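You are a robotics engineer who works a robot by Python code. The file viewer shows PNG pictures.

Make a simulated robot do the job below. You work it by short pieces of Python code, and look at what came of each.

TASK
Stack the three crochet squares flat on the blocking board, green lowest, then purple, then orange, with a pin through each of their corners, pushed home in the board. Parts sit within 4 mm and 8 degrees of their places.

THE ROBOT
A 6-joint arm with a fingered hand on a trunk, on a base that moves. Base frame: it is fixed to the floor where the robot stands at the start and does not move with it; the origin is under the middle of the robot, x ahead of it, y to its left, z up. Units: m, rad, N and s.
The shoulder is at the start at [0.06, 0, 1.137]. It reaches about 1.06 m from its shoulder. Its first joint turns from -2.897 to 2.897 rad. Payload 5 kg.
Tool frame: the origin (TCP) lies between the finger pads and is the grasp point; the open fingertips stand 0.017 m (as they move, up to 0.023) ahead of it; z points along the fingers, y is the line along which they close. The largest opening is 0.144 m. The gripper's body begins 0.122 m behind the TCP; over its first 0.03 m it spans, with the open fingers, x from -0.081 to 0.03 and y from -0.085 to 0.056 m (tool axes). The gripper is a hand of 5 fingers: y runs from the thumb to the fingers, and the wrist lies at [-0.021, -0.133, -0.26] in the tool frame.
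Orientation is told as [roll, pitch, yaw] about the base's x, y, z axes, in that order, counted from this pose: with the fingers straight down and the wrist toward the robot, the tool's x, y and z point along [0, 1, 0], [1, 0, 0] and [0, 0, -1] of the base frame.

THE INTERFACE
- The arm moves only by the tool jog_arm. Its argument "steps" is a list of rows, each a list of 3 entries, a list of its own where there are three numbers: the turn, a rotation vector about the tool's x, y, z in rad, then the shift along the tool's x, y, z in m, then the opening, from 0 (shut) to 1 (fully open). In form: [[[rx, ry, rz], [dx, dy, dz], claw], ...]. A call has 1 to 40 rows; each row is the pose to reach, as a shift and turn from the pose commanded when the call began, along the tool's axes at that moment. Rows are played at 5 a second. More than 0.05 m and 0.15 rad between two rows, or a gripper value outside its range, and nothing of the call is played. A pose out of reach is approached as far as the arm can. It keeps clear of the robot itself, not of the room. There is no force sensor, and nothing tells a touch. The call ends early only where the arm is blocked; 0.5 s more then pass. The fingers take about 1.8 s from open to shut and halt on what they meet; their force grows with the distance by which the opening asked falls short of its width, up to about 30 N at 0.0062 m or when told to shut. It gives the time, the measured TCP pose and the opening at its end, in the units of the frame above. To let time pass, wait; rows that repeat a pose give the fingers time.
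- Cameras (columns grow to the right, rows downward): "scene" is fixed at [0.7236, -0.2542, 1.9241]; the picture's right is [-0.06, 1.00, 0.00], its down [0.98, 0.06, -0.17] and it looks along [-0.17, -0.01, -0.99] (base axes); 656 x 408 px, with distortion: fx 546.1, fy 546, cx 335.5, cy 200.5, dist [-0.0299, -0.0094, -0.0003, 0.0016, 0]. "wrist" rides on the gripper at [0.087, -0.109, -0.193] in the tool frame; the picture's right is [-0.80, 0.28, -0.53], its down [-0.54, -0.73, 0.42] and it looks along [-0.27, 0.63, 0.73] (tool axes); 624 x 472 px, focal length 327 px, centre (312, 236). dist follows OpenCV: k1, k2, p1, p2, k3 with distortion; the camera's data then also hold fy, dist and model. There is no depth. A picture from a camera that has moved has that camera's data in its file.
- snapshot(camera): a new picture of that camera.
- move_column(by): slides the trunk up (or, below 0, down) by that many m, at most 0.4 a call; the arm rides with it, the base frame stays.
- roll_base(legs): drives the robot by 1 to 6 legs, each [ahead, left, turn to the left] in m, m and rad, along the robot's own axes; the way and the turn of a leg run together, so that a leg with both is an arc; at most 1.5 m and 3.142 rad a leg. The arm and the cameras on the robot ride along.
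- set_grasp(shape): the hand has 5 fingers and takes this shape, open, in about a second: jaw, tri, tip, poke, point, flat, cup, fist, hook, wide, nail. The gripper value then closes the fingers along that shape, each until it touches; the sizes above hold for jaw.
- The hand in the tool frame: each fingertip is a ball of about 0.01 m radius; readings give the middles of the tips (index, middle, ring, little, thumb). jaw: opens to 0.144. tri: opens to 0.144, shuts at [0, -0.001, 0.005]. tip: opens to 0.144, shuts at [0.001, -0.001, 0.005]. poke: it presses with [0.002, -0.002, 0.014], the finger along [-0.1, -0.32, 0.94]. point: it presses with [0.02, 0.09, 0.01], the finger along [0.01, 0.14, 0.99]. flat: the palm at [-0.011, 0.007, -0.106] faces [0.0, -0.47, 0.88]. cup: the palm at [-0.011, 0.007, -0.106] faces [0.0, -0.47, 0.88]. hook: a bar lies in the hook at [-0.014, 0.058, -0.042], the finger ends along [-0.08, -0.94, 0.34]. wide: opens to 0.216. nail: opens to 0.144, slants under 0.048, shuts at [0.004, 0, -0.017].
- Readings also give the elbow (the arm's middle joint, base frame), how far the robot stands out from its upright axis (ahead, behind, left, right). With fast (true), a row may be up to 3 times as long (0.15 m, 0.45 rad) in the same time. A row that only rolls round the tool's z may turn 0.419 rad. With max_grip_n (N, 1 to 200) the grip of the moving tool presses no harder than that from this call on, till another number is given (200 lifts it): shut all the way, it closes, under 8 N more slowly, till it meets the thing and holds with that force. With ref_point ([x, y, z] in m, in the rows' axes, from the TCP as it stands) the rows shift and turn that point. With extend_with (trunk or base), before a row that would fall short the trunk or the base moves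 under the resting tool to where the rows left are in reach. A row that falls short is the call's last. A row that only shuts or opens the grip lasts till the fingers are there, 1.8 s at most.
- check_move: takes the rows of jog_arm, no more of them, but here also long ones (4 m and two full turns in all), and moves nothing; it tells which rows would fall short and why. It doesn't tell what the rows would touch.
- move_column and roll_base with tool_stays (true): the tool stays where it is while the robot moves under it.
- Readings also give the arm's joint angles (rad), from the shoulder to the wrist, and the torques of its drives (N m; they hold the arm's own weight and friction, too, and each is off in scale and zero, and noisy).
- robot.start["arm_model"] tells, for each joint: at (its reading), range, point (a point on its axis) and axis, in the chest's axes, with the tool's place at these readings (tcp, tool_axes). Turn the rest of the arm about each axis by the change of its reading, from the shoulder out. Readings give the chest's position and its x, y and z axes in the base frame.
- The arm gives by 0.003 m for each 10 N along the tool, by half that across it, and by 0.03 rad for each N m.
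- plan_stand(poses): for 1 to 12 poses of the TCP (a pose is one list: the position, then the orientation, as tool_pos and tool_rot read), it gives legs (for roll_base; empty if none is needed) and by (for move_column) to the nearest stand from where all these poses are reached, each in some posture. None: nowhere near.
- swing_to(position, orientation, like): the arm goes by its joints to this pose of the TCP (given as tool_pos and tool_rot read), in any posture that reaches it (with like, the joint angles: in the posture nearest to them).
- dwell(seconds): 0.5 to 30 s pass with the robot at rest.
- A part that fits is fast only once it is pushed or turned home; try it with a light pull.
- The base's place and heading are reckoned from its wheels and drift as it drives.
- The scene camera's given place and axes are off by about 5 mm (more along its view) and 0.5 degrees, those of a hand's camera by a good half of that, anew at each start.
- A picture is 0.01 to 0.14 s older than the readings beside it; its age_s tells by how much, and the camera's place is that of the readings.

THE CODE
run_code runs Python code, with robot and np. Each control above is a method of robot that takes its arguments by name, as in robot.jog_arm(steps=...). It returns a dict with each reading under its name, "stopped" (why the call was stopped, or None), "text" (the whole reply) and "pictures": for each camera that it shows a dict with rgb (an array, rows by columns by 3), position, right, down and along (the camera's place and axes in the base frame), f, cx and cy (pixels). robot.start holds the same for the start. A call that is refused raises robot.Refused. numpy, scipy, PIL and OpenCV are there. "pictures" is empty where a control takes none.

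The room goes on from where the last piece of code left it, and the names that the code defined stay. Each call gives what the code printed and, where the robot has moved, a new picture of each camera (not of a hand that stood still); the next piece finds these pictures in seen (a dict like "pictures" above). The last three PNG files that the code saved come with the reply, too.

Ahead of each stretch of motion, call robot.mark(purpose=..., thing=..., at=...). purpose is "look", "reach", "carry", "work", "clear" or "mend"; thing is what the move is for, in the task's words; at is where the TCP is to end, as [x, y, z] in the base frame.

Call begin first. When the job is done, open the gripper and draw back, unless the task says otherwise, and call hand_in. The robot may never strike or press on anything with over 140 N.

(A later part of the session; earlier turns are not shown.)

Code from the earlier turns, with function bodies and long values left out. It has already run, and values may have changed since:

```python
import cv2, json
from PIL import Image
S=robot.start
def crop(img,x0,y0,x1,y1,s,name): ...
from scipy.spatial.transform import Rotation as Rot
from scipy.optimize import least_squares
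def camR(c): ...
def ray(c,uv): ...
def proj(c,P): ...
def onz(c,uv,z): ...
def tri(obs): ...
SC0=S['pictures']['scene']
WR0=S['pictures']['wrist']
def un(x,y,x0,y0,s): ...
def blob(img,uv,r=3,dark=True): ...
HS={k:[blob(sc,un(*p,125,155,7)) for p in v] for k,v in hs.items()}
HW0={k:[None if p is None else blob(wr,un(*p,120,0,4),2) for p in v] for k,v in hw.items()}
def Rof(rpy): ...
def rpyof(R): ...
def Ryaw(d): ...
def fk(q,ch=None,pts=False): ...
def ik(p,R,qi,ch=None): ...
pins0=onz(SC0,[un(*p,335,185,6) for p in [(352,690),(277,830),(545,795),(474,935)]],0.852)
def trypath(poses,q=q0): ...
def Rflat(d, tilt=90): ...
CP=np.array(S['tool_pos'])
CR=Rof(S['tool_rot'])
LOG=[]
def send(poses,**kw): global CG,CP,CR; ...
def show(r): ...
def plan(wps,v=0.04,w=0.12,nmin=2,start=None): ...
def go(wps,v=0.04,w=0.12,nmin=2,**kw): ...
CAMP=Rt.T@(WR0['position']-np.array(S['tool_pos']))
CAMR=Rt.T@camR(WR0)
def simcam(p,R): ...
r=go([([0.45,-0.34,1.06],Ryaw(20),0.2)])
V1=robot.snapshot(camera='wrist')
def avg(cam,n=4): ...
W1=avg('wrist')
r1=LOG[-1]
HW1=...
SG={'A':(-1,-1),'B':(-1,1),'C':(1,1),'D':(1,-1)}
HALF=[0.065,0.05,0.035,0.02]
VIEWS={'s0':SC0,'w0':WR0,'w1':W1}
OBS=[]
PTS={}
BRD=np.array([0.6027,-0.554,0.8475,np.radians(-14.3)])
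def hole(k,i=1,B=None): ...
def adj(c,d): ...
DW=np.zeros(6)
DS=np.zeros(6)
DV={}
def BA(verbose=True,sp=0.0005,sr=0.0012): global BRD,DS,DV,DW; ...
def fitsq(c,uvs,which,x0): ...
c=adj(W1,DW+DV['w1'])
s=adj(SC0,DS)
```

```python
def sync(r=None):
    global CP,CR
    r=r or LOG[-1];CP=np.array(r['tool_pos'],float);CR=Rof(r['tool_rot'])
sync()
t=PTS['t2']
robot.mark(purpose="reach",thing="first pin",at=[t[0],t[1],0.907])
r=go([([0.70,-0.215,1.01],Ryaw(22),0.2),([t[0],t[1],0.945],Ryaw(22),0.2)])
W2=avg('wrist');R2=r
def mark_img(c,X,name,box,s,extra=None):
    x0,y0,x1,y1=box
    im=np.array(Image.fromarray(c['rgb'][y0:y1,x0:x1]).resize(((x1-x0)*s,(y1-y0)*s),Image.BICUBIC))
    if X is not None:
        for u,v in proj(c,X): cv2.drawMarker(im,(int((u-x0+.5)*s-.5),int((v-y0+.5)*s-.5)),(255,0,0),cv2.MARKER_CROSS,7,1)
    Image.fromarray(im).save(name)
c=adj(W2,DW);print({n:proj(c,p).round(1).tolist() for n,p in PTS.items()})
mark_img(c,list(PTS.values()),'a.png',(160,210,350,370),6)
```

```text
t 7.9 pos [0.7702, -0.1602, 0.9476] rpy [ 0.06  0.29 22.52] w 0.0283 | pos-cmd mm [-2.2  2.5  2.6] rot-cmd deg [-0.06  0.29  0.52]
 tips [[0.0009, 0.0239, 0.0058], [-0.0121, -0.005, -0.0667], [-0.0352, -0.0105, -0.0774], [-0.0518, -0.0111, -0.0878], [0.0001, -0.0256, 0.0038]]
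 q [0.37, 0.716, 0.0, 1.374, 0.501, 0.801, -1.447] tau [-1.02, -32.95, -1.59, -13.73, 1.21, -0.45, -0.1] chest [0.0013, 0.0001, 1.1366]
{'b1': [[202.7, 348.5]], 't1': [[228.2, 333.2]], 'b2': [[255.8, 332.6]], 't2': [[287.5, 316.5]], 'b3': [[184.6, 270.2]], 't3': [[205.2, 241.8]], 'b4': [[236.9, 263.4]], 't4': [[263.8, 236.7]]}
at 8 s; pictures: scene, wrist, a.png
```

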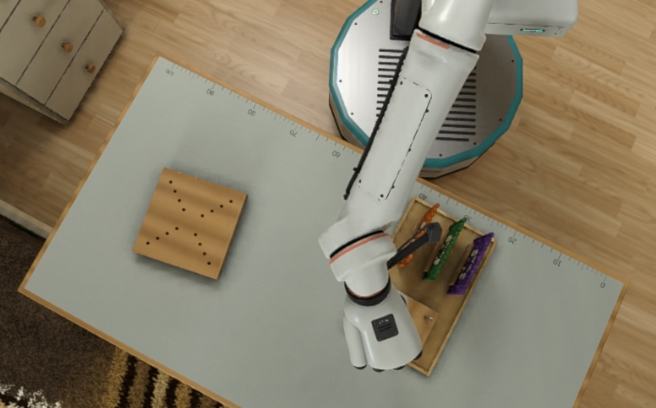

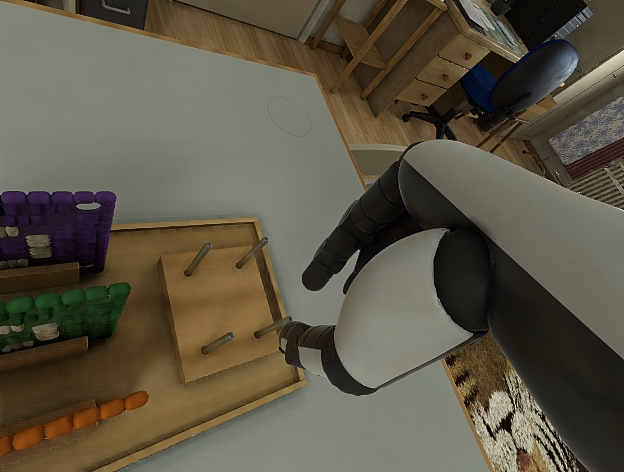

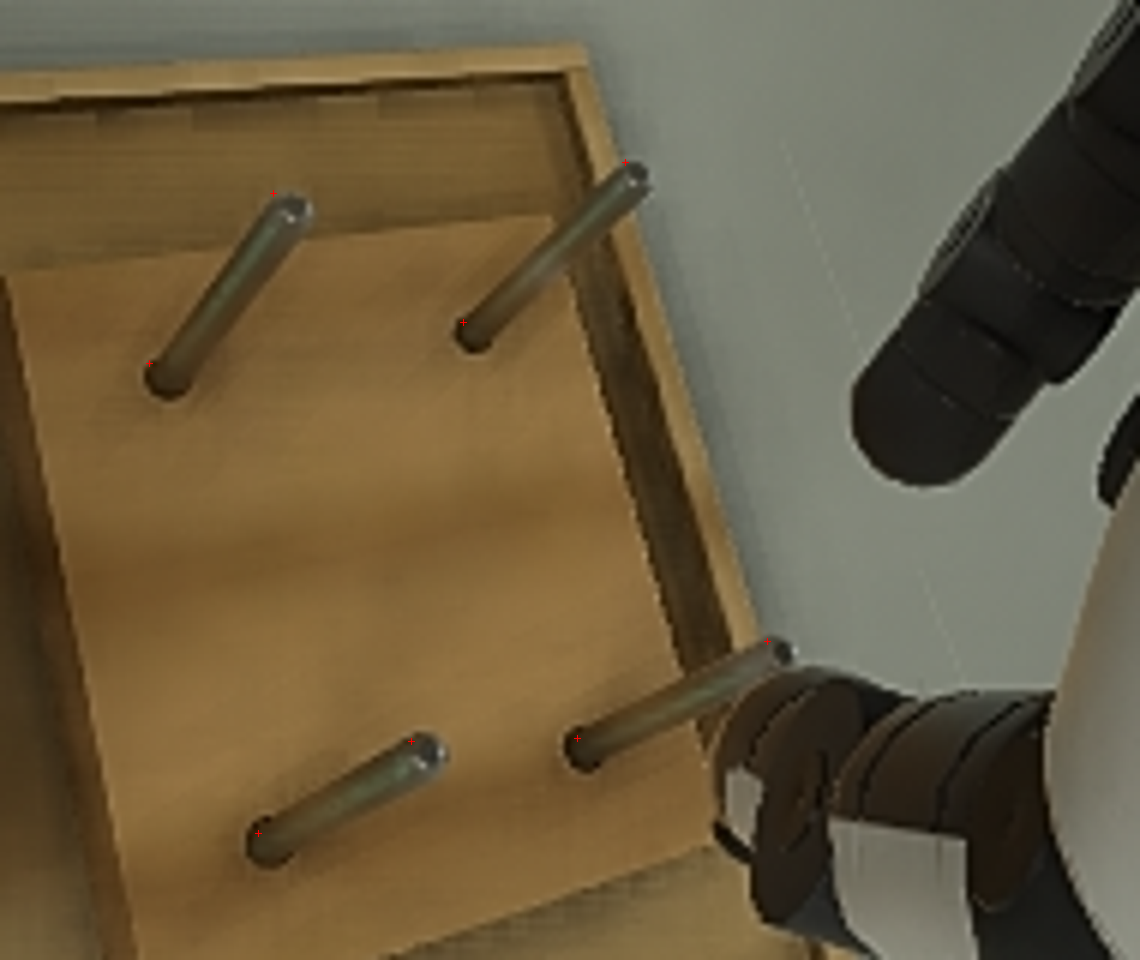

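```python
VIEWS['w2']=W2
for n,p in [('b1',(270,843)),('b2',(585,750)),('b3',(168,378)),('b4',(473,334)),('t1',(429,752)),('t2',(781,651)),('t3',(295,211)),('t4',(635,176))]: OBS.append(('w2',n,un(*p,160,210,6),.3))
BA()
for r in [S]+LOG:
    p,R=fk(np.array(r['joint angles']),np.zeros(3));A=np.array(r['chest axes']).T
    p=A@p+r['chest position'];R=A@R
    print('fk-read',((p-r['tool_pos'])*1e3).round(1),np.degrees(Rot.from_matrix(R@Rof(r['tool_rot']).T).as_rotvec()).round(2))
def toolcam(d=None):
    return adj(dict(position=CAMP,right=CAMR[:,0],down=CAMR[:,1],along=CAMR[:,2],f=327.,cx=312.,cy=236.),DW if d is None else d)
print(proj(toolcam(np.zeros(6)),R2['fingertips']),proj(toolcam(),R2['fingertips']))
c=dict(toolcam());c['rgb']=W2['rgb']
x0,y0,s=265,250,10
im=np.array(Image.fromarray(c['rgb'][y0:y0+120,x0:x0+90]).resize((900,1200),Image.BICUBIC))
im=(255*(im/255.)**.6).astype(np.uint8)
for i in (0,4):
    P=np.array(R2['fingertips'][i]);u,v=proj(c,P)[0];rad=327*.01/np.linalg.norm(P-c['position'])
    cv2.circle(im,(int((u-x0+.5)*s),int((v-y0+.5)*s)),int(rad*s),(255,0,0),1)
Image.fromarray(im).save('a.png')
```

```text
s0 rms px 0.15 max 0.53 b4 
w0 rms px 0.15 max 0.39 t2 [-0.   0.1  0.  -0.4 -0.4 -0.3]
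w1 rms px 0.19 max 0.61 t3 [ 0.2  0.1  0.1 -0.2  0.5  0.3]
w2 rms px 0.06 max 0.14 t3 [-0.1 -0.1 -0.1  0.3 -0.   0. ]
DW [ 0.8 -0.1  0.8 -7.7  1.9  1.1] sd [2.5 2.5 2.7 1.9 2.1 2.2]
DS [-0.3 -1.2 -0.2  2.1  0.2 11.7]
board [ 0.5955 -0.5556  0.8468 -0.2588] -14.828142115135186 sd [3.  2.5 3.1 2.3]
b1 [ 0.7271 -0.1442  0.8476] [2.6 2.5 3.1]
t1 [ 0.7274 -0.1438  0.9116] [2.6 2.4 3.1]
b2 [ 0.772  -0.1663  0.8476] [2.6 2.5 3.1]
t2 [ 0.7723 -0.1655  0.9115] [2.6 2.5 3.1]
b3 [ 0.7578 -0.0814  0.8476] [2.6 2.5 3.1]
t3 [ 0.7576 -0.0813  0.9117] [2.5 2.5 3.1]
b4 [ 0.8026 -0.1034  0.8476] [2.6 2.5 3.1]
t4 [ 0.8024 -0.103   0.9116] [2.6 2.5 3.1]
fk-read [1.6 0.4 0.5] [-0.23  0.05  0.  ]
fk-read [ 1.5 -0.9  2.5] [-0.13  0.09  0.06]
fk-read [-0.6  1.5 -1.6] [ 0.02  0.16 -0.02]
[[311.762  280.8145]
 [384.4488 292.4641]
 [427.6435 315.9926]
 [464.5937 327.0115]
 [293.3619 340.2213]] [[310.0885 278.5948]
 [382.5902 290.2894]
 [425.8103 313.7901]
 [462.7608 324.7629]
 [291.5667 338.1011]]
at 8 s; pictures: a.png
```

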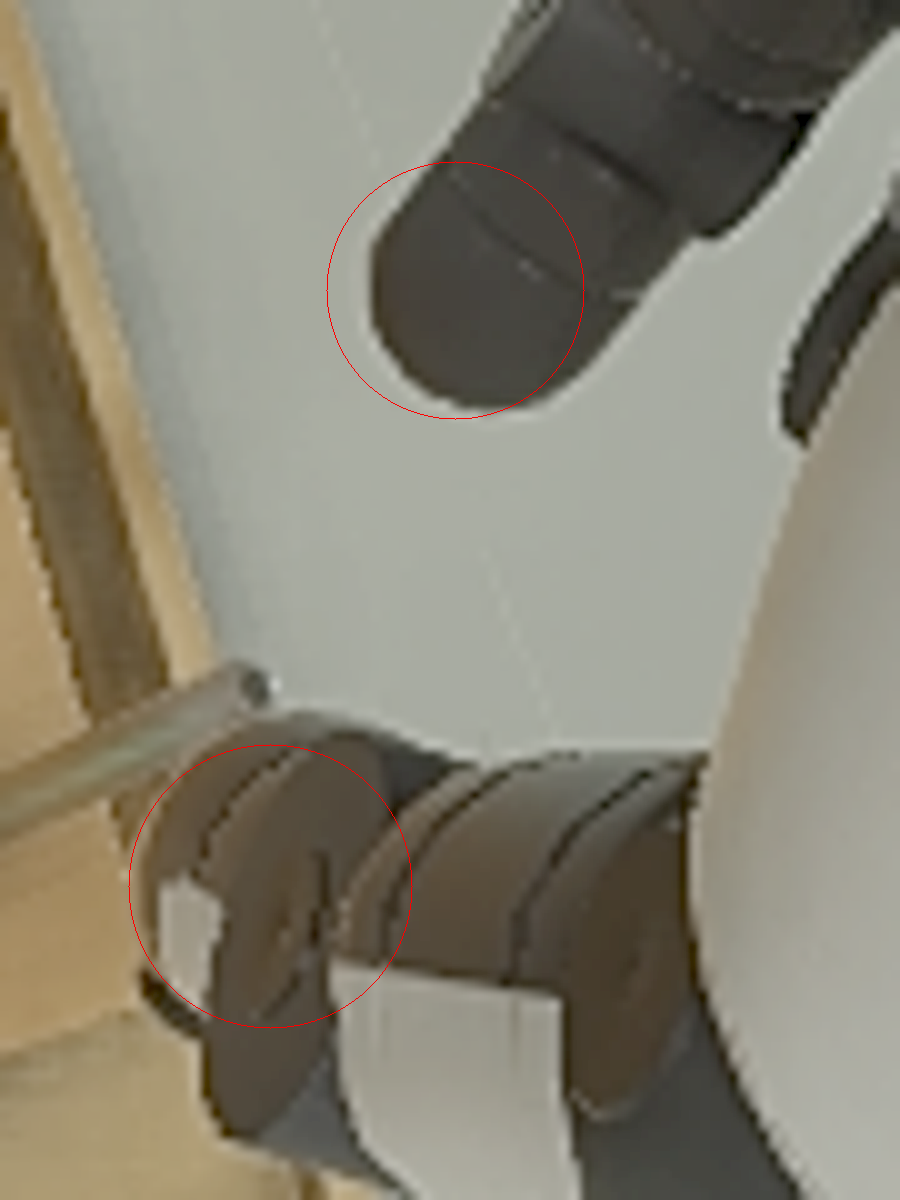

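```python
for r,w in [(S,WR0),(r1,W1),(R2,W2)]:
    Rt=Rof(r['tool_rot']);print(Rt.T@(w['position']-np.array(r['tool_pos'])),np.degrees(Rot.from_matrix(CAMR.T@Rt.T@camR(w)).as_rotvec()).round(3))
TOBS=[(np.array(R2['fingertips'][0]),np.array([265+48.5-.5,250+29.0-.5]),0.8)]
def BA(verbose=True,sp=0.0008,sr=0.002):
    global DW,DS,BRD,DV
    names=list(PTS);wv=[v for v in VIEWS if v[0]=='w']
    x0=np.r_[DW,DS,BRD,np.concatenate([PTS[n] for n in names]),np.concatenate([DV.get(v,np.zeros(6)) for v in wv])]
    def unp(x):
        return x[:6],x[6:12],x[12:16],dict(zip(names,x[16:16+3*len(names)].reshape(-1,3))),dict(zip(wv,x[16+3*len(names):].reshape(-1,6)))
    byv={v:[o for o in OBS if o[0]==v] for v in VIEWS}
    def f(x,rep=False):
        dw,ds,B,P,dv=unp(x);res=[]
        for v,L in byv.items():
            if not L: continue
            c=adj(VIEWS[v],dw+dv[v] if v[0]=='w' else ds)
            X=[hole(*o[1],B) if isinstance(o[1],tuple) else P[o[1]] for o in L]
            e=proj(c,X)-np.array([o[2] for o in L])
            if rep: print(v,'rms px %.2f max %.2f'%(np.sqrt((e**2).mean()),np.abs(e).max()),L[np.abs(e).max(1).argmax()][1],(dv[v]*1e3).round(1) if v in dv else '')
            res.append((e/np.array([o[3] for o in L])[:,None]).ravel())
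        res+= [dw/([.003]*3+[.005]*3),ds/([.005,.005,.008]+[.009]*3)]+[d/([sp]*3+[sr]*3) for d in dv.values()]
        for X,uv,sg in TOBS: res.append((proj(toolcam(dw),X)[0]-uv)/sg)
        for i in '1234':
            res.append((P['t'+i]-P['b'+i])[:2]/0.001);res.append([(P['b'+i][2]-P['b1'][2])/1e-4,(P['t'+i][2]-P['t1'][2])/3e-4])
        return np.concatenate(res)
    r=least_squares(f,x0,x_scale=1e-3,loss='soft_l1',f_scale=2.)
    DW,DS,BRD,P,DV=unp(r.x);PTS.update(P)
    if verbose:
        f(r.x,True);sd=np.sqrt(np.diag(np.linalg.inv(r.jac.T@r.jac)))
        print('DW',(DW*1e3).round(1),'sd',(sd[:6]*1e3).round(1));print('DS',(DS*1e3).round(1));print('board',BRD,np.degrees(BRD[3]),'sd',(sd[12:16]*1e3).round(1))
        if verbose==True:
            for i,n in enumerate(names): print(n,PTS[n],(sd[16+3*i:19+3*i]*1e3).round(1))
BA()
def intool(X,v):
    "point in the true tool frame at view v"
    c=adj(VIEWS[v],DW+DV[v]);tc=toolcam()
    return (np.array(X)-c['position'])@camR(c)@camR(tc).T+tc['position']
print(intool(PTS['t2'],'w2'),intool(PTS['b2'],'w2'))
```

```text
[ 0.0871 -0.1093 -0.1928] [ 0. -0.  0.]
[ 0.0863 -0.1095 -0.1951] [-0.06  -0.183 -0.002]
[ 0.0871 -0.1099 -0.1919] [-0.099 -0.11   0.034]
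s0 rms px 0.15 max 0.52 b4 
w0 rms px 0.15 max 0.43 t2 [ 0.   0.2 -0.  -1.3 -0.3 -0.3]
w1 rms px 0.19 max 0.60 t3 [ 0.2  0.1  0.3 -0.4  0.6  0.5]
w2 rms px 0.06 max 0.13 t3 [-0.2 -0.4 -0.2  0.8  0.2  0. ]
DW [-1.2  0.2  1.1 -6.8  1.5  1.1] sd [0.9 0.9 2.7 2.4 2.4 2.6]
DS [ 0.3 -1.4  1.1  2.4  1.1 11.4]
board [ 0.5947 -0.5541  0.8452 -0.2586] -14.815619370361706 sd [2.1 1.1 2.6 2.7]
b1 [ 0.7263 -0.1427  0.8461] [1.9 1.1 2.5]
t1 [ 0.7265 -0.1423  0.9102] [1.9 1.1 2.4]
b2 [ 0.7712 -0.1647  0.8461] [1.9 1.2 2.5]
t2 [ 0.7715 -0.1641  0.9101] [1.9 1.1 2.4]
b3 [ 0.7569 -0.0798  0.8461] [1.9 1.2 2.5]
t3 [ 0.7568 -0.0798  0.9103] [1.9 1.1 2.5]
b4 [ 0.8018 -0.1018  0.8461] [2.  1.2 2.5]
t4 [ 0.8016 -0.1014  0.9102] [2.  1.2 2.5]
[-0.0048  0.0008  0.0365] [-0.0055  0.0007  0.1004]
at 8 s; pictures: none, as the robot has not moved
```

```python
def toolpose(v):
    c=adj(VIEWS[v],DW+DV[v]);tc=toolcam();R=camR(c)@camR(tc).T
    return c['position']-R@tc['position'],R
CP,CR=toolpose('w2');print(CP,np.degrees(rpyof(CR)))
GP=np.array([0.0005,-0.001,0.005])   # pinch centre in tool frame
def grasp_pose(i,yaw,depth=0.012):
    R=Ryaw(yaw);t=PTS['t%d'%i];b=PTS['b%d'%i];u=(b-t)/np.linalg.norm(b-t)
    return t+u*depth-R@GP,R
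p,R=grasp_pose(2,22.5);print(p)
r=go([(p+[0,0,.02],R,0.16),(p,R,0.13)],v=0.015)
W3=avg('wrist');R3=r
c=adj(W3,DW);print({n:proj(c,p).round(1).tolist() for n,p in PTS.items()})
mark_img(c,list(PTS.values()),'a.png',(170,220,350,370),6)
print(robot.snapshot(camera='wrist')['text'])
```

```text
[ 0.7692 -0.1599  0.9466] [ 0.1357  0.373  22.5037]
[ 0.7725 -0.1643  0.9031]
t 9.3 pos [0.7733, -0.1668, 0.905] rpy [-0.11 -0.17 22.52] w 0.0151 | pos-cmd mm [ 0.8 -2.5  1.9] rot-cmd deg [-0.04 -0.2   0.02]
 tips [[0.0005, 0.0156, 0.0052], [-0.0129, -0.0047, -0.0678], [-0.0344, -0.0099, -0.0804], [-0.0519, -0.0118, -0.0892], [-0.0008, -0.016, 0.0034]]
 q [0.379, 0.782, 0.0, 1.377, 0.593, 0.742, -1.527] tau [-1.79, -33.81, -2.0, -12.74, 1.12, -0.33, -0.09] chest [0.0014, 0.0001, 1.1366]
{'b1': [[212.3, 337.3]], 't1': [[245.6, 315.8]], 'b2': [[270.4, 321.3]], 't2': [[310.8, 299.2]], 'b3': [[192.3, 250.8]], 't3': [[218.2, 213.4]], 'b4': [[248.5, 245.0]], 't4': [[281.5, 210.9]]}
taken
at 9 s; pictures: scene, wrist, a.png
```

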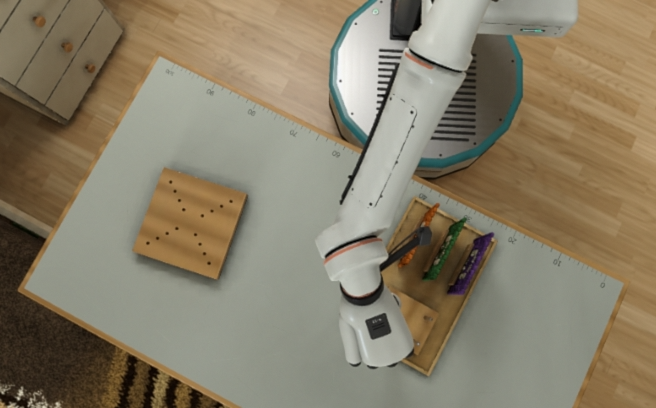

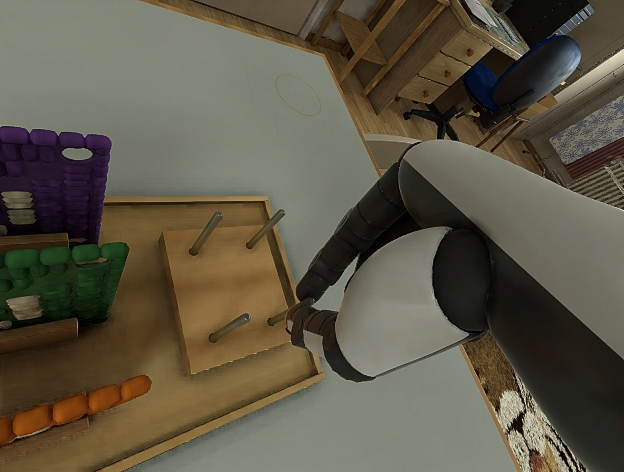

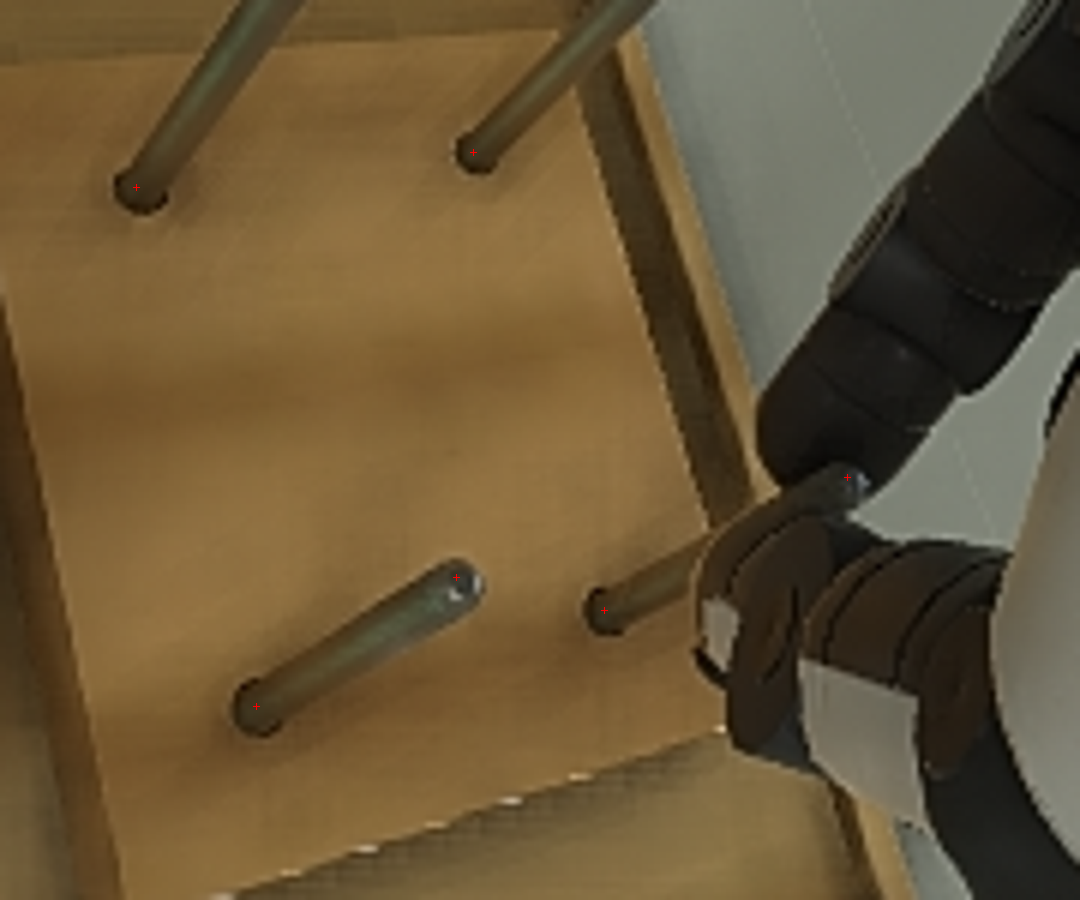

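```python
VIEWS['w3']=W3
crop(W3['rgb'],180,195,300,275,8,'a.png')
for n,p in [('b1',(261,707)),('b2',(607,611)),('b3',(141,191)),('b4',(478,153)),('t1',(459,582)),('t2',(848,484))]: OBS.append(('w3',n,un(*p,170,220,6),.3))
BA()
print('cam reading tool pose',W3['position']-camR(W3)@CAMR.T@CAMP,np.degrees(rpyof(camR(W3)@CAMR.T)))
tp,tR=toolpose('w3');print(tp,np.degrees(rpyof(tR)),'cmd',CP)
print(intool(PTS['t2'],'w3'),intool(PTS['b2'],'w3'))
```

```text
s0 rms px 0.15 max 0.49 t3 
w0 rms px 0.14 max 0.40 t2 [ 0.1  0.2 -0.  -1.  -0.2 -0.3]
w1 rms px 0.19 max 0.61 t3 [ 0.2  0.1  0.5 -0.4  0.7  0.6]
w2 rms px 0.12 max 0.25 t2 [-0.2 -0.  -0.1  1.1  0.9  0.4]
w3 rms px 0.11 max 0.20 t2 [ 0.  -0.4 -0.2 -0.6 -0.8 -0.6]
DW [-1.2 -0.   1.1 -7.5  1.5  1.2] sd [0.8 0.9 2.7 2.3 2.3 2.5]
DS [-0.1 -1.5  1.1  2.3  1.3 12.1]
board [ 0.5946 -0.5544  0.8451 -0.2592] -14.849097792507562 sd [2.1 1.1 2.6 2.5]
b1 [ 0.7265 -0.143   0.8459] [1.8 1.  2.5]
t1 [ 0.7267 -0.1426  0.9098] [1.8 0.9 2.4]
b2 [ 0.7714 -0.1649  0.8459] [1.9 1.  2.5]
t2 [ 0.7715 -0.1644  0.9097] [1.9 0.9 2.4]
b3 [ 0.7571 -0.0801  0.8459] [1.9 1.  2.5]
t3 [ 0.757  -0.08    0.9099] [1.9 1.  2.4]
b4 [ 0.8022 -0.102   0.8459] [1.9 1.  2.5]
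t4 [ 0.8019 -0.1017  0.9098] [1.9 1.  2.4]
cam reading tool pose [ 0.7721 -0.1665  0.9039] [ 0.0233 -0.0439 22.4942]
[ 0.7719 -0.1662  0.9041] [ 0.0262  0.0177 22.5221] cmd [ 0.7725 -0.1643  0.9031]
[ 0.0019  0.0003 -0.0055] [0.0014 0.     0.0583]
at 9 s; pictures: a.png
```

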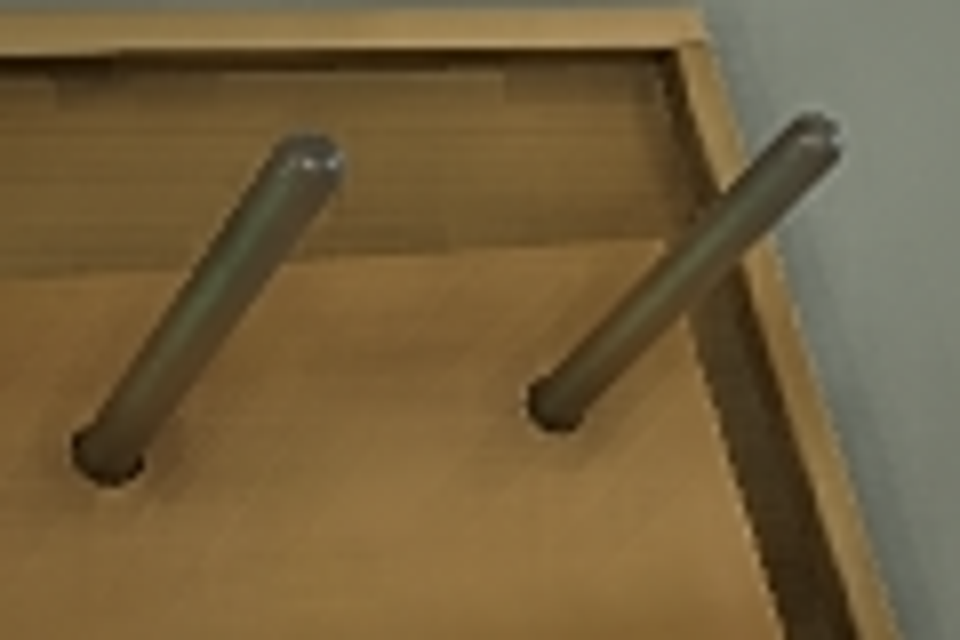

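```python
d=CR@np.array([0.0016,0.0007,0.001])
p=CP+d
r=send([(p,CR,0.12),(p,CR,0.10),(p,CR,0.0)],max_grip_n=15);show(r)
W4=avg('wrist');R4=r
c=adj(W4,DW)
print('cam reading tool pose',W4['position']-camR(W4)@CAMR.T@CAMP,np.degrees(rpyof(camR(W4)@CAMR.T)))
mark_img(c,list(PTS.values()),'a.png',(180,195,350,360),6)
```

```text
t 11.0 pos [0.7732, -0.1641, 0.9029] rpy [-0.23 -0.17 22.52] w 0.0079 | pos-cmd mm [ 0.6 -1.6  0.8] rot-cmd deg [-0.15 -0.25  0.02]
 tips [[0.0019, 0.0101, 0.0056], [-0.0128, -0.0049, -0.0743], [-0.0348, -0.0101, -0.0863], [-0.0505, -0.0101, -0.0951], [-0.0005, -0.0122, 0.0029]]
 q [0.375, 0.782, 0.0, 1.377, 0.595, 0.738, -1.525] tau [-2.3, -33.39, -1.48, -12.87, 1.11, -0.21, -0.17] chest [0.0014, 0.0001, 1.1366]
cam reading tool pose [ 0.7735 -0.1641  0.9041] [ 0.0258 -0.0941 22.4755]
at 11 s; pictures: scene, wrist, a.png
```

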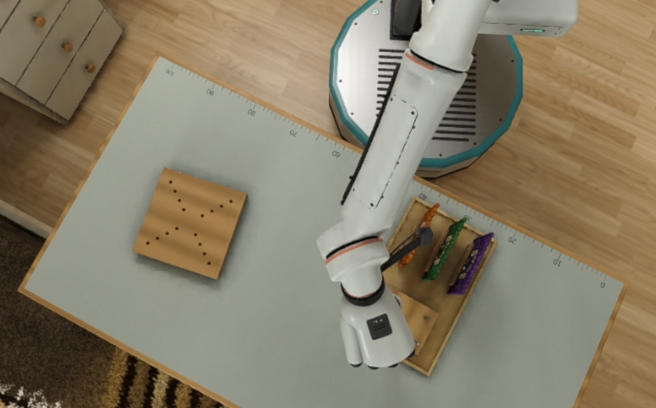

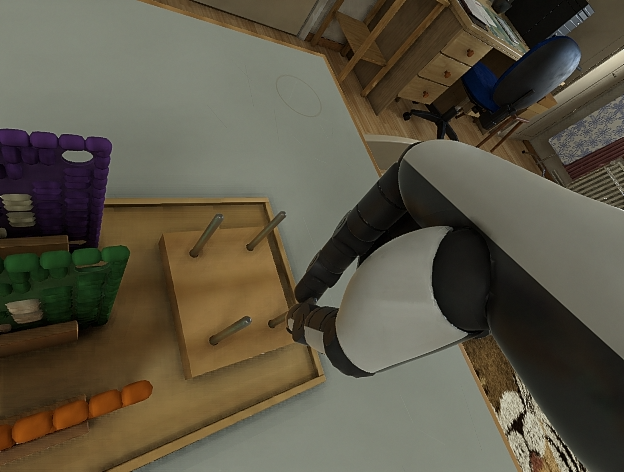

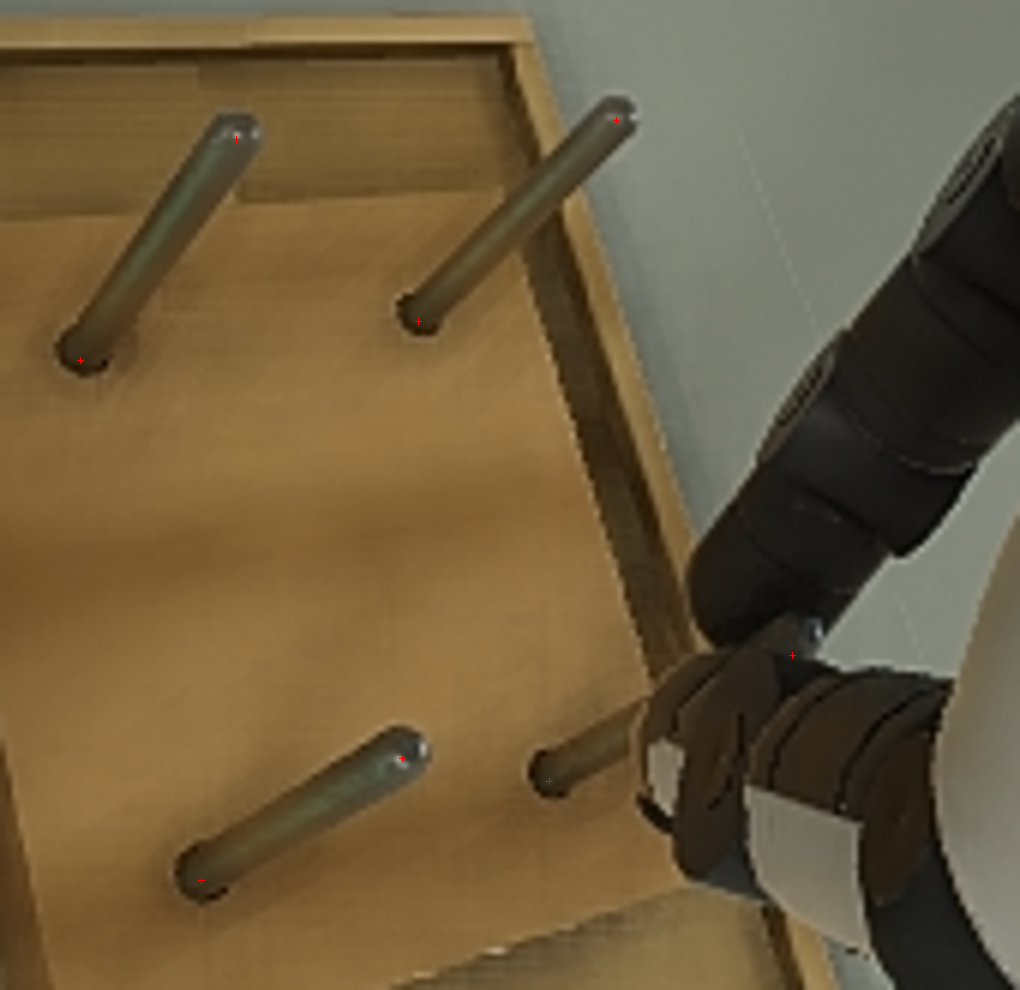

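```python
VIEWS['w4']=W4
for n,p in [('b1',(203,873)),('b2',(553,773)),('b3',(83,352)),('b4',(420,313)),('t1',(406,750)),('t3',(239,134)),('t4',(618,115))]: OBS.append(('w4',n,un(*p,180,195,6),.3))
for n,p in [('t3',(314,163)),('t4',(818,136))]: OBS.append(('w3',n,un(*p,180,195,8),.3))
BA(2)
hD=hole('D')
robot.mark(purpose="carry",thing="first pin",at=[hD[0],hD[1],0.905])
r=go([(CP+[0,0,.045],CR,0.0)],v=0.012)
W5=avg('wrist');R5=r
c=adj(W5,DW)
print('cam reading tool pose',W5['position']-camR(W5)@CAMR.T@CAMP,np.degrees(rpyof(camR(W5)@CAMR.T)))
mark_img(c,list(PTS.values()),'a.png',(180,215,350,370),6)
crop(W5['rgb'],245,280,335,350,12,'b.png')
```

```text
s0 rms px 0.14 max 0.41 b4 
w0 rms px 0.14 max 0.42 t2 [ 0.   0.2 -0.  -0.9 -0.3 -0.2]
w1 rms px 0.21 max 0.77 t3 [ 0.2  0.1  0.5 -0.2  0.8  0.6]
w2 rms px 0.14 max 0.29 b4 [-0.2 -0.   0.   2.   0.9  0.1]
w3 rms px 0.12 max 0.25 t3 [ 0.1 -0.6 -0.4 -0.3 -0.8 -0.3]
w4 rms px 0.10 max 0.17 t4 [-0.2  0.3 -0.1 -1.4 -0.1 -0.1]
DW [-1.2 -0.   1.  -7.5  1.6  1.2] sd [0.8 0.9 2.7 2.2 2.3 2.4]
DS [-0.3 -1.4  0.8  2.3  1.6 12.2]
board [ 0.5947 -0.5542  0.8452 -0.2593] -14.854954145420253 sd [2.1 1.  2.5 2.4]
t 12.6 pos [0.7737, -0.1655, 0.9483] rpy [-0.23 -0.17 22.52] w 0.0078 | pos-cmd mm [ 1.1 -3.   1.2] rot-cmd deg [-0.15 -0.25  0.02]
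 tips [[0.0019, 0.0101, 0.0056], [-0.0118, -0.0026, -0.0818], [-0.0362, -0.0073, -0.0932], [-0.0528, -0.0078, -0.1006], [-0.0005, -0.0122, 0.0029]]
 q [0.377, 0.724, 0.0, 1.354, 0.506, 0.806, -1.459] tau [-2.24, -33.34, -0.79, -14.03, 1.15, -0.26, -0.04] chest [0.0014, 0.0001, 1.1366]
cam reading tool pose [ 0.7738 -0.1659  0.9486] [-0.0269 -0.1406 22.4645]
at 13 s; pictures: scene, wrist, a.png, b.png
```

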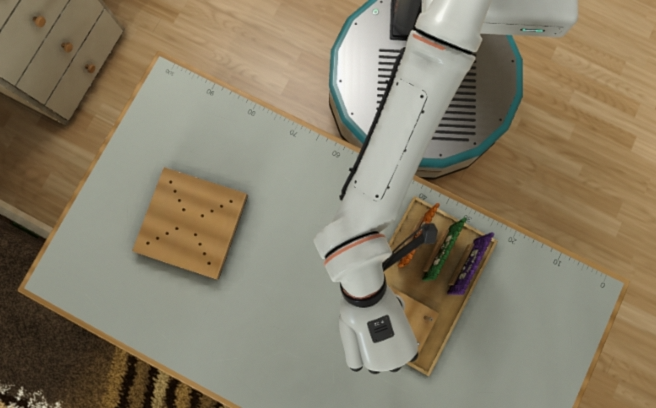

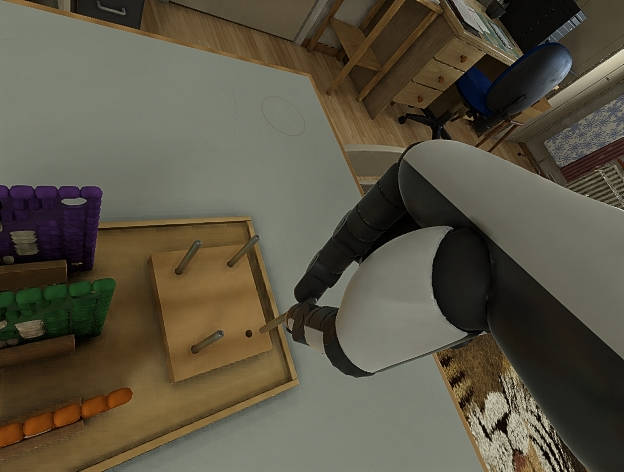

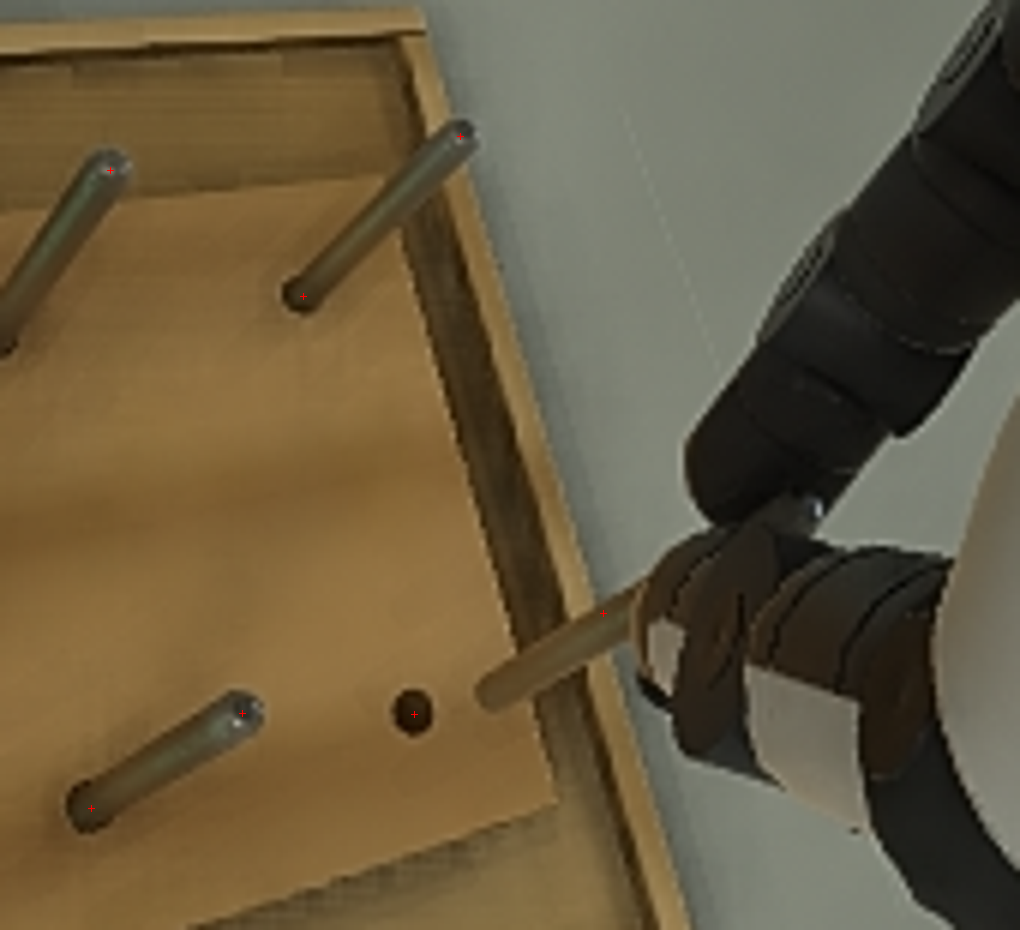

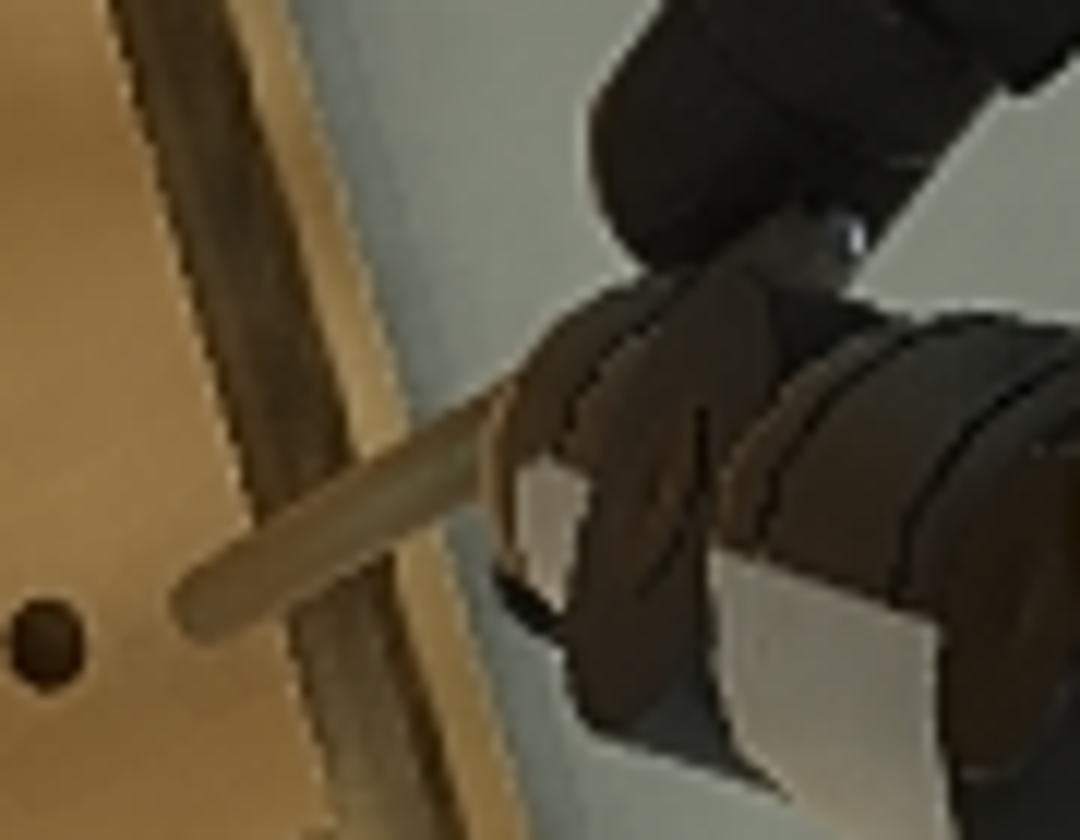

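```python
VIEWS['w5']=W5
for n,p in [('b1',(93,806)),('b4',(303,295)),('t1',(242,712)),('t3',(110,169)),('t4',(461,133))]: OBS.append(('w5',n,un(*p,180,215,6),.3))
OBS.append(('w5','b2',blob(W5['rgb'],un(413,713,180,215,6),6),.15))
BA(2)
tc=toolcam()
b=intool(PTS['b2'],'w4');t0=intool(PTS['t2'],'w4');print('base, top before closing',b,t0)
uvt=un(825,243,245,280,12);uvb=un(208,603,245,280,12)
T=onz(tc,uvt,t0[2])[0];print('top',T)
u=(b-T)/np.linalg.norm(b-T);print('dir',u)
for L in (0.076,0.078,0.08,0.082,0.084,0.086):
    v=ray(tc,uvb)[0];w=tc['position']-T;bb=w@v;s=-bb+np.sqrt(bb*bb-w@w+L*L);X=tc['position']+s*v
    print(L,proj(tc,T+u*L)[0],uvb,X,np.degrees((X-T)/L)[:2])
im=np.concatenate([W4['rgb'][280:350,245:335],W5['rgb'][280:350,245:335]],0)
im=np.array(Image.fromarray(im).resize((900,1400),Image.BICUBIC));Image.fromarray((255*(im/255.)**.55).astype(np.uint8)).save('a.png')
```

```text
s0 rms px 0.14 max 0.41 b4 
w0 rms px 0.14 max 0.42 t2 [ 0.   0.2 -0.  -1.  -0.3 -0.2]
w1 rms px 0.21 max 0.77 t3 [ 0.2  0.1  0.6 -0.2  0.7  0.6]
w2 rms px 0.14 max 0.27 b4 [-0.2 -0.   0.   2.2  0.8  0.2]
w3 rms px 0.11 max 0.24 t3 [ 0.1 -0.6 -0.4 -0.1 -0.8 -0.2]
w4 rms px 0.14 max 0.28 b2 [-0.2  0.3 -0.1 -1.2 -0.2  0. ]
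w5 rms px 0.12 max 0.28 b1 [-0.   0.  -0.  -0.5  0.3 -0.2]
DW [-1.2 -0.   1.  -7.4  1.6  1.1] sd [0.8 0.9 2.7 2.2 2.3 2.4]
DS [-0.3 -1.4  0.7  2.3  1.7 12.1]
board [ 0.5947 -0.5542  0.8452 -0.2592] -14.852641591789174 sd [2.1 1.  2.5 2.4]
base, top before closing [ 0.0003 -0.0014  0.0579] [ 0.0006 -0.0011 -0.0058]
top [ 0.0004  0.0012 -0.0058]
dir [-0.002  -0.0416  0.9991]
0.076 [264.9542 327.2494] [261.875  329.7917] [ 0.002  -0.0053  0.0699] [ 1.2246 -4.9279]
0.078 [263.9292 327.8317] [261.875  329.7917] [ 0.0013 -0.0045  0.072 ] [ 0.6909 -4.194 ]
0.08 [262.9143 328.4082] [261.875  329.7917] [ 0.0007 -0.0037  0.0741] [ 0.1884 -3.5023]
0.082 [261.9094 328.979 ] [261.875  329.7917] [-0.     -0.0028  0.0761] [-0.2856 -2.8491]
0.084 [260.9144 329.5442] [261.875  329.7917] [-0.0007 -0.002   0.0781] [-0.7335 -2.2313]
0.086 [259.9291 330.1039] [261.875  329.7917] [-0.0013 -0.0012  0.0802] [-1.1575 -1.646 ]
at 13 s; pictures: a.png
```

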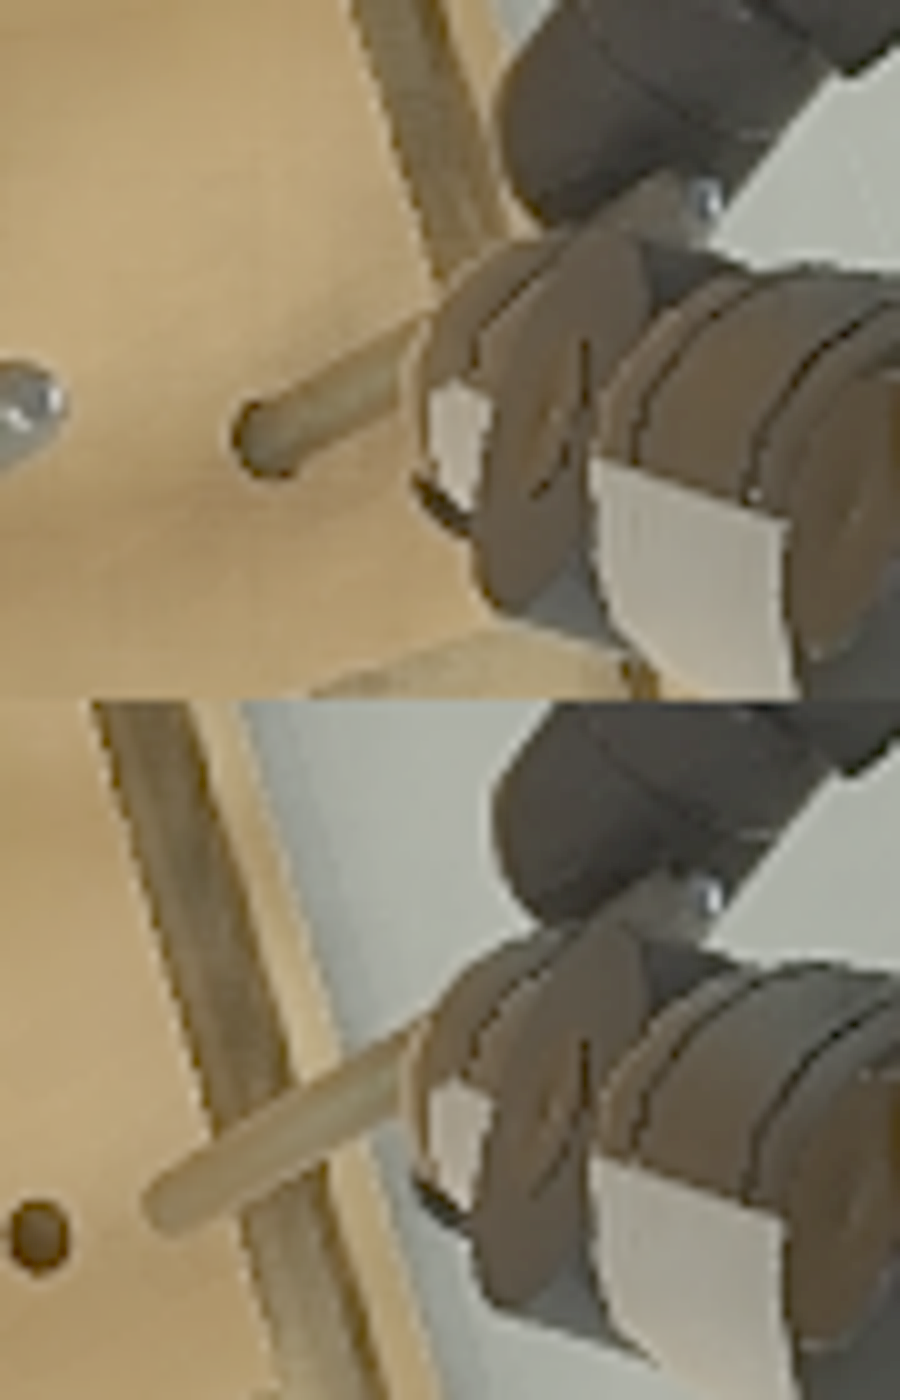

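```python
def pin_in_hand(uvt,uvb,ztop,L=0.081):
    tc=toolcam();T=onz(tc,uvt,ztop)[0]
    v=ray(tc,uvb)[0];w=tc['position']-T;bb=w@v;s=-bb+np.sqrt(bb*bb-w@w+L*L);X=tc['position']+s*v
    return T,X
PT,PB=pin_in_hand(uvt,uvb,t0[2]);print(PT,PB)
def pin_pose(k,h,yaw):
    u=(PB-PT)/np.linalg.norm(PB-PT);ax=np.cross(u,[0,0,1.]);Rc=Rot.from_rotvec(ax/np.linalg.norm(ax)*np.arcsin(np.linalg.norm(ax))).as_matrix()
    R=Ryaw(yaw)@Rc
    return hole(k)+[0,0,h]-R@PB,R
CP,CR=toolpose('w5')
p,R=pin_pose('D',0.012,-30);print(p,np.degrees(rpyof(R)))
r=go([([0.755,-0.25,0.97],Ryaw(14),0),(p+[0.005,0.03,0.025],Rot.from_euler('z',3,degrees=True).as_matrix()@R,0),(p,R,0)])
W6=avg('wrist');R6=r
def camtool(W): return W['position']-camR(W)@CAMR.T@CAMP,camR(W)@CAMR.T
print('cam reading tool pose',camtool(W6)[0],np.degrees(rpyof(camtool(W6)[1])))
ALLH=[(k,i) for k in 'ABCD' for i in range(4)]
mark_img(adj(W6,DW),[hole(*h) for h in ALLH],'a.png',(100,200,350,420),5)
crop(W6['rgb'],240,280,330,350,12,'b.png')
```

```text
[ 0.0004  0.0012 -0.0058] [ 0.0003 -0.0032  0.0751]
[ 0.6292 -0.6152  0.9324] [  0.0521  -3.1727 -30.0014]
t 16.4 pos [0.6294, -0.6139, 0.9318] rpy [ -0.06  -3.32 -29.85] w 0.007 | pos-cmd mm [ 0.2  1.3 -0.6] rot-cmd deg [-0.17 -0.08  0.14]
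 tips [[0.0019, 0.0101, 0.0056], [-0.0119, -0.0034, -0.0839], [-0.0363, -0.0061, -0.0931], [-0.0528, -0.0078, -0.1006], [0.0007, -0.0107, 0.0027]]
 q [0.913, 0.955, 0.0, 1.019, 0.319, 0.646, -0.892] tau [-2.46, -38.05, -1.48, -14.9, 0.71, -1.59, -0.08] chest [0.0021, -0.0026, 1.1377]
cam reading tool pose [ 0.6299 -0.6142  0.9318] [  0.1613  -3.1783 -30.0125]
at 16 s; pictures: scene, wrist, a.png, b.png
```

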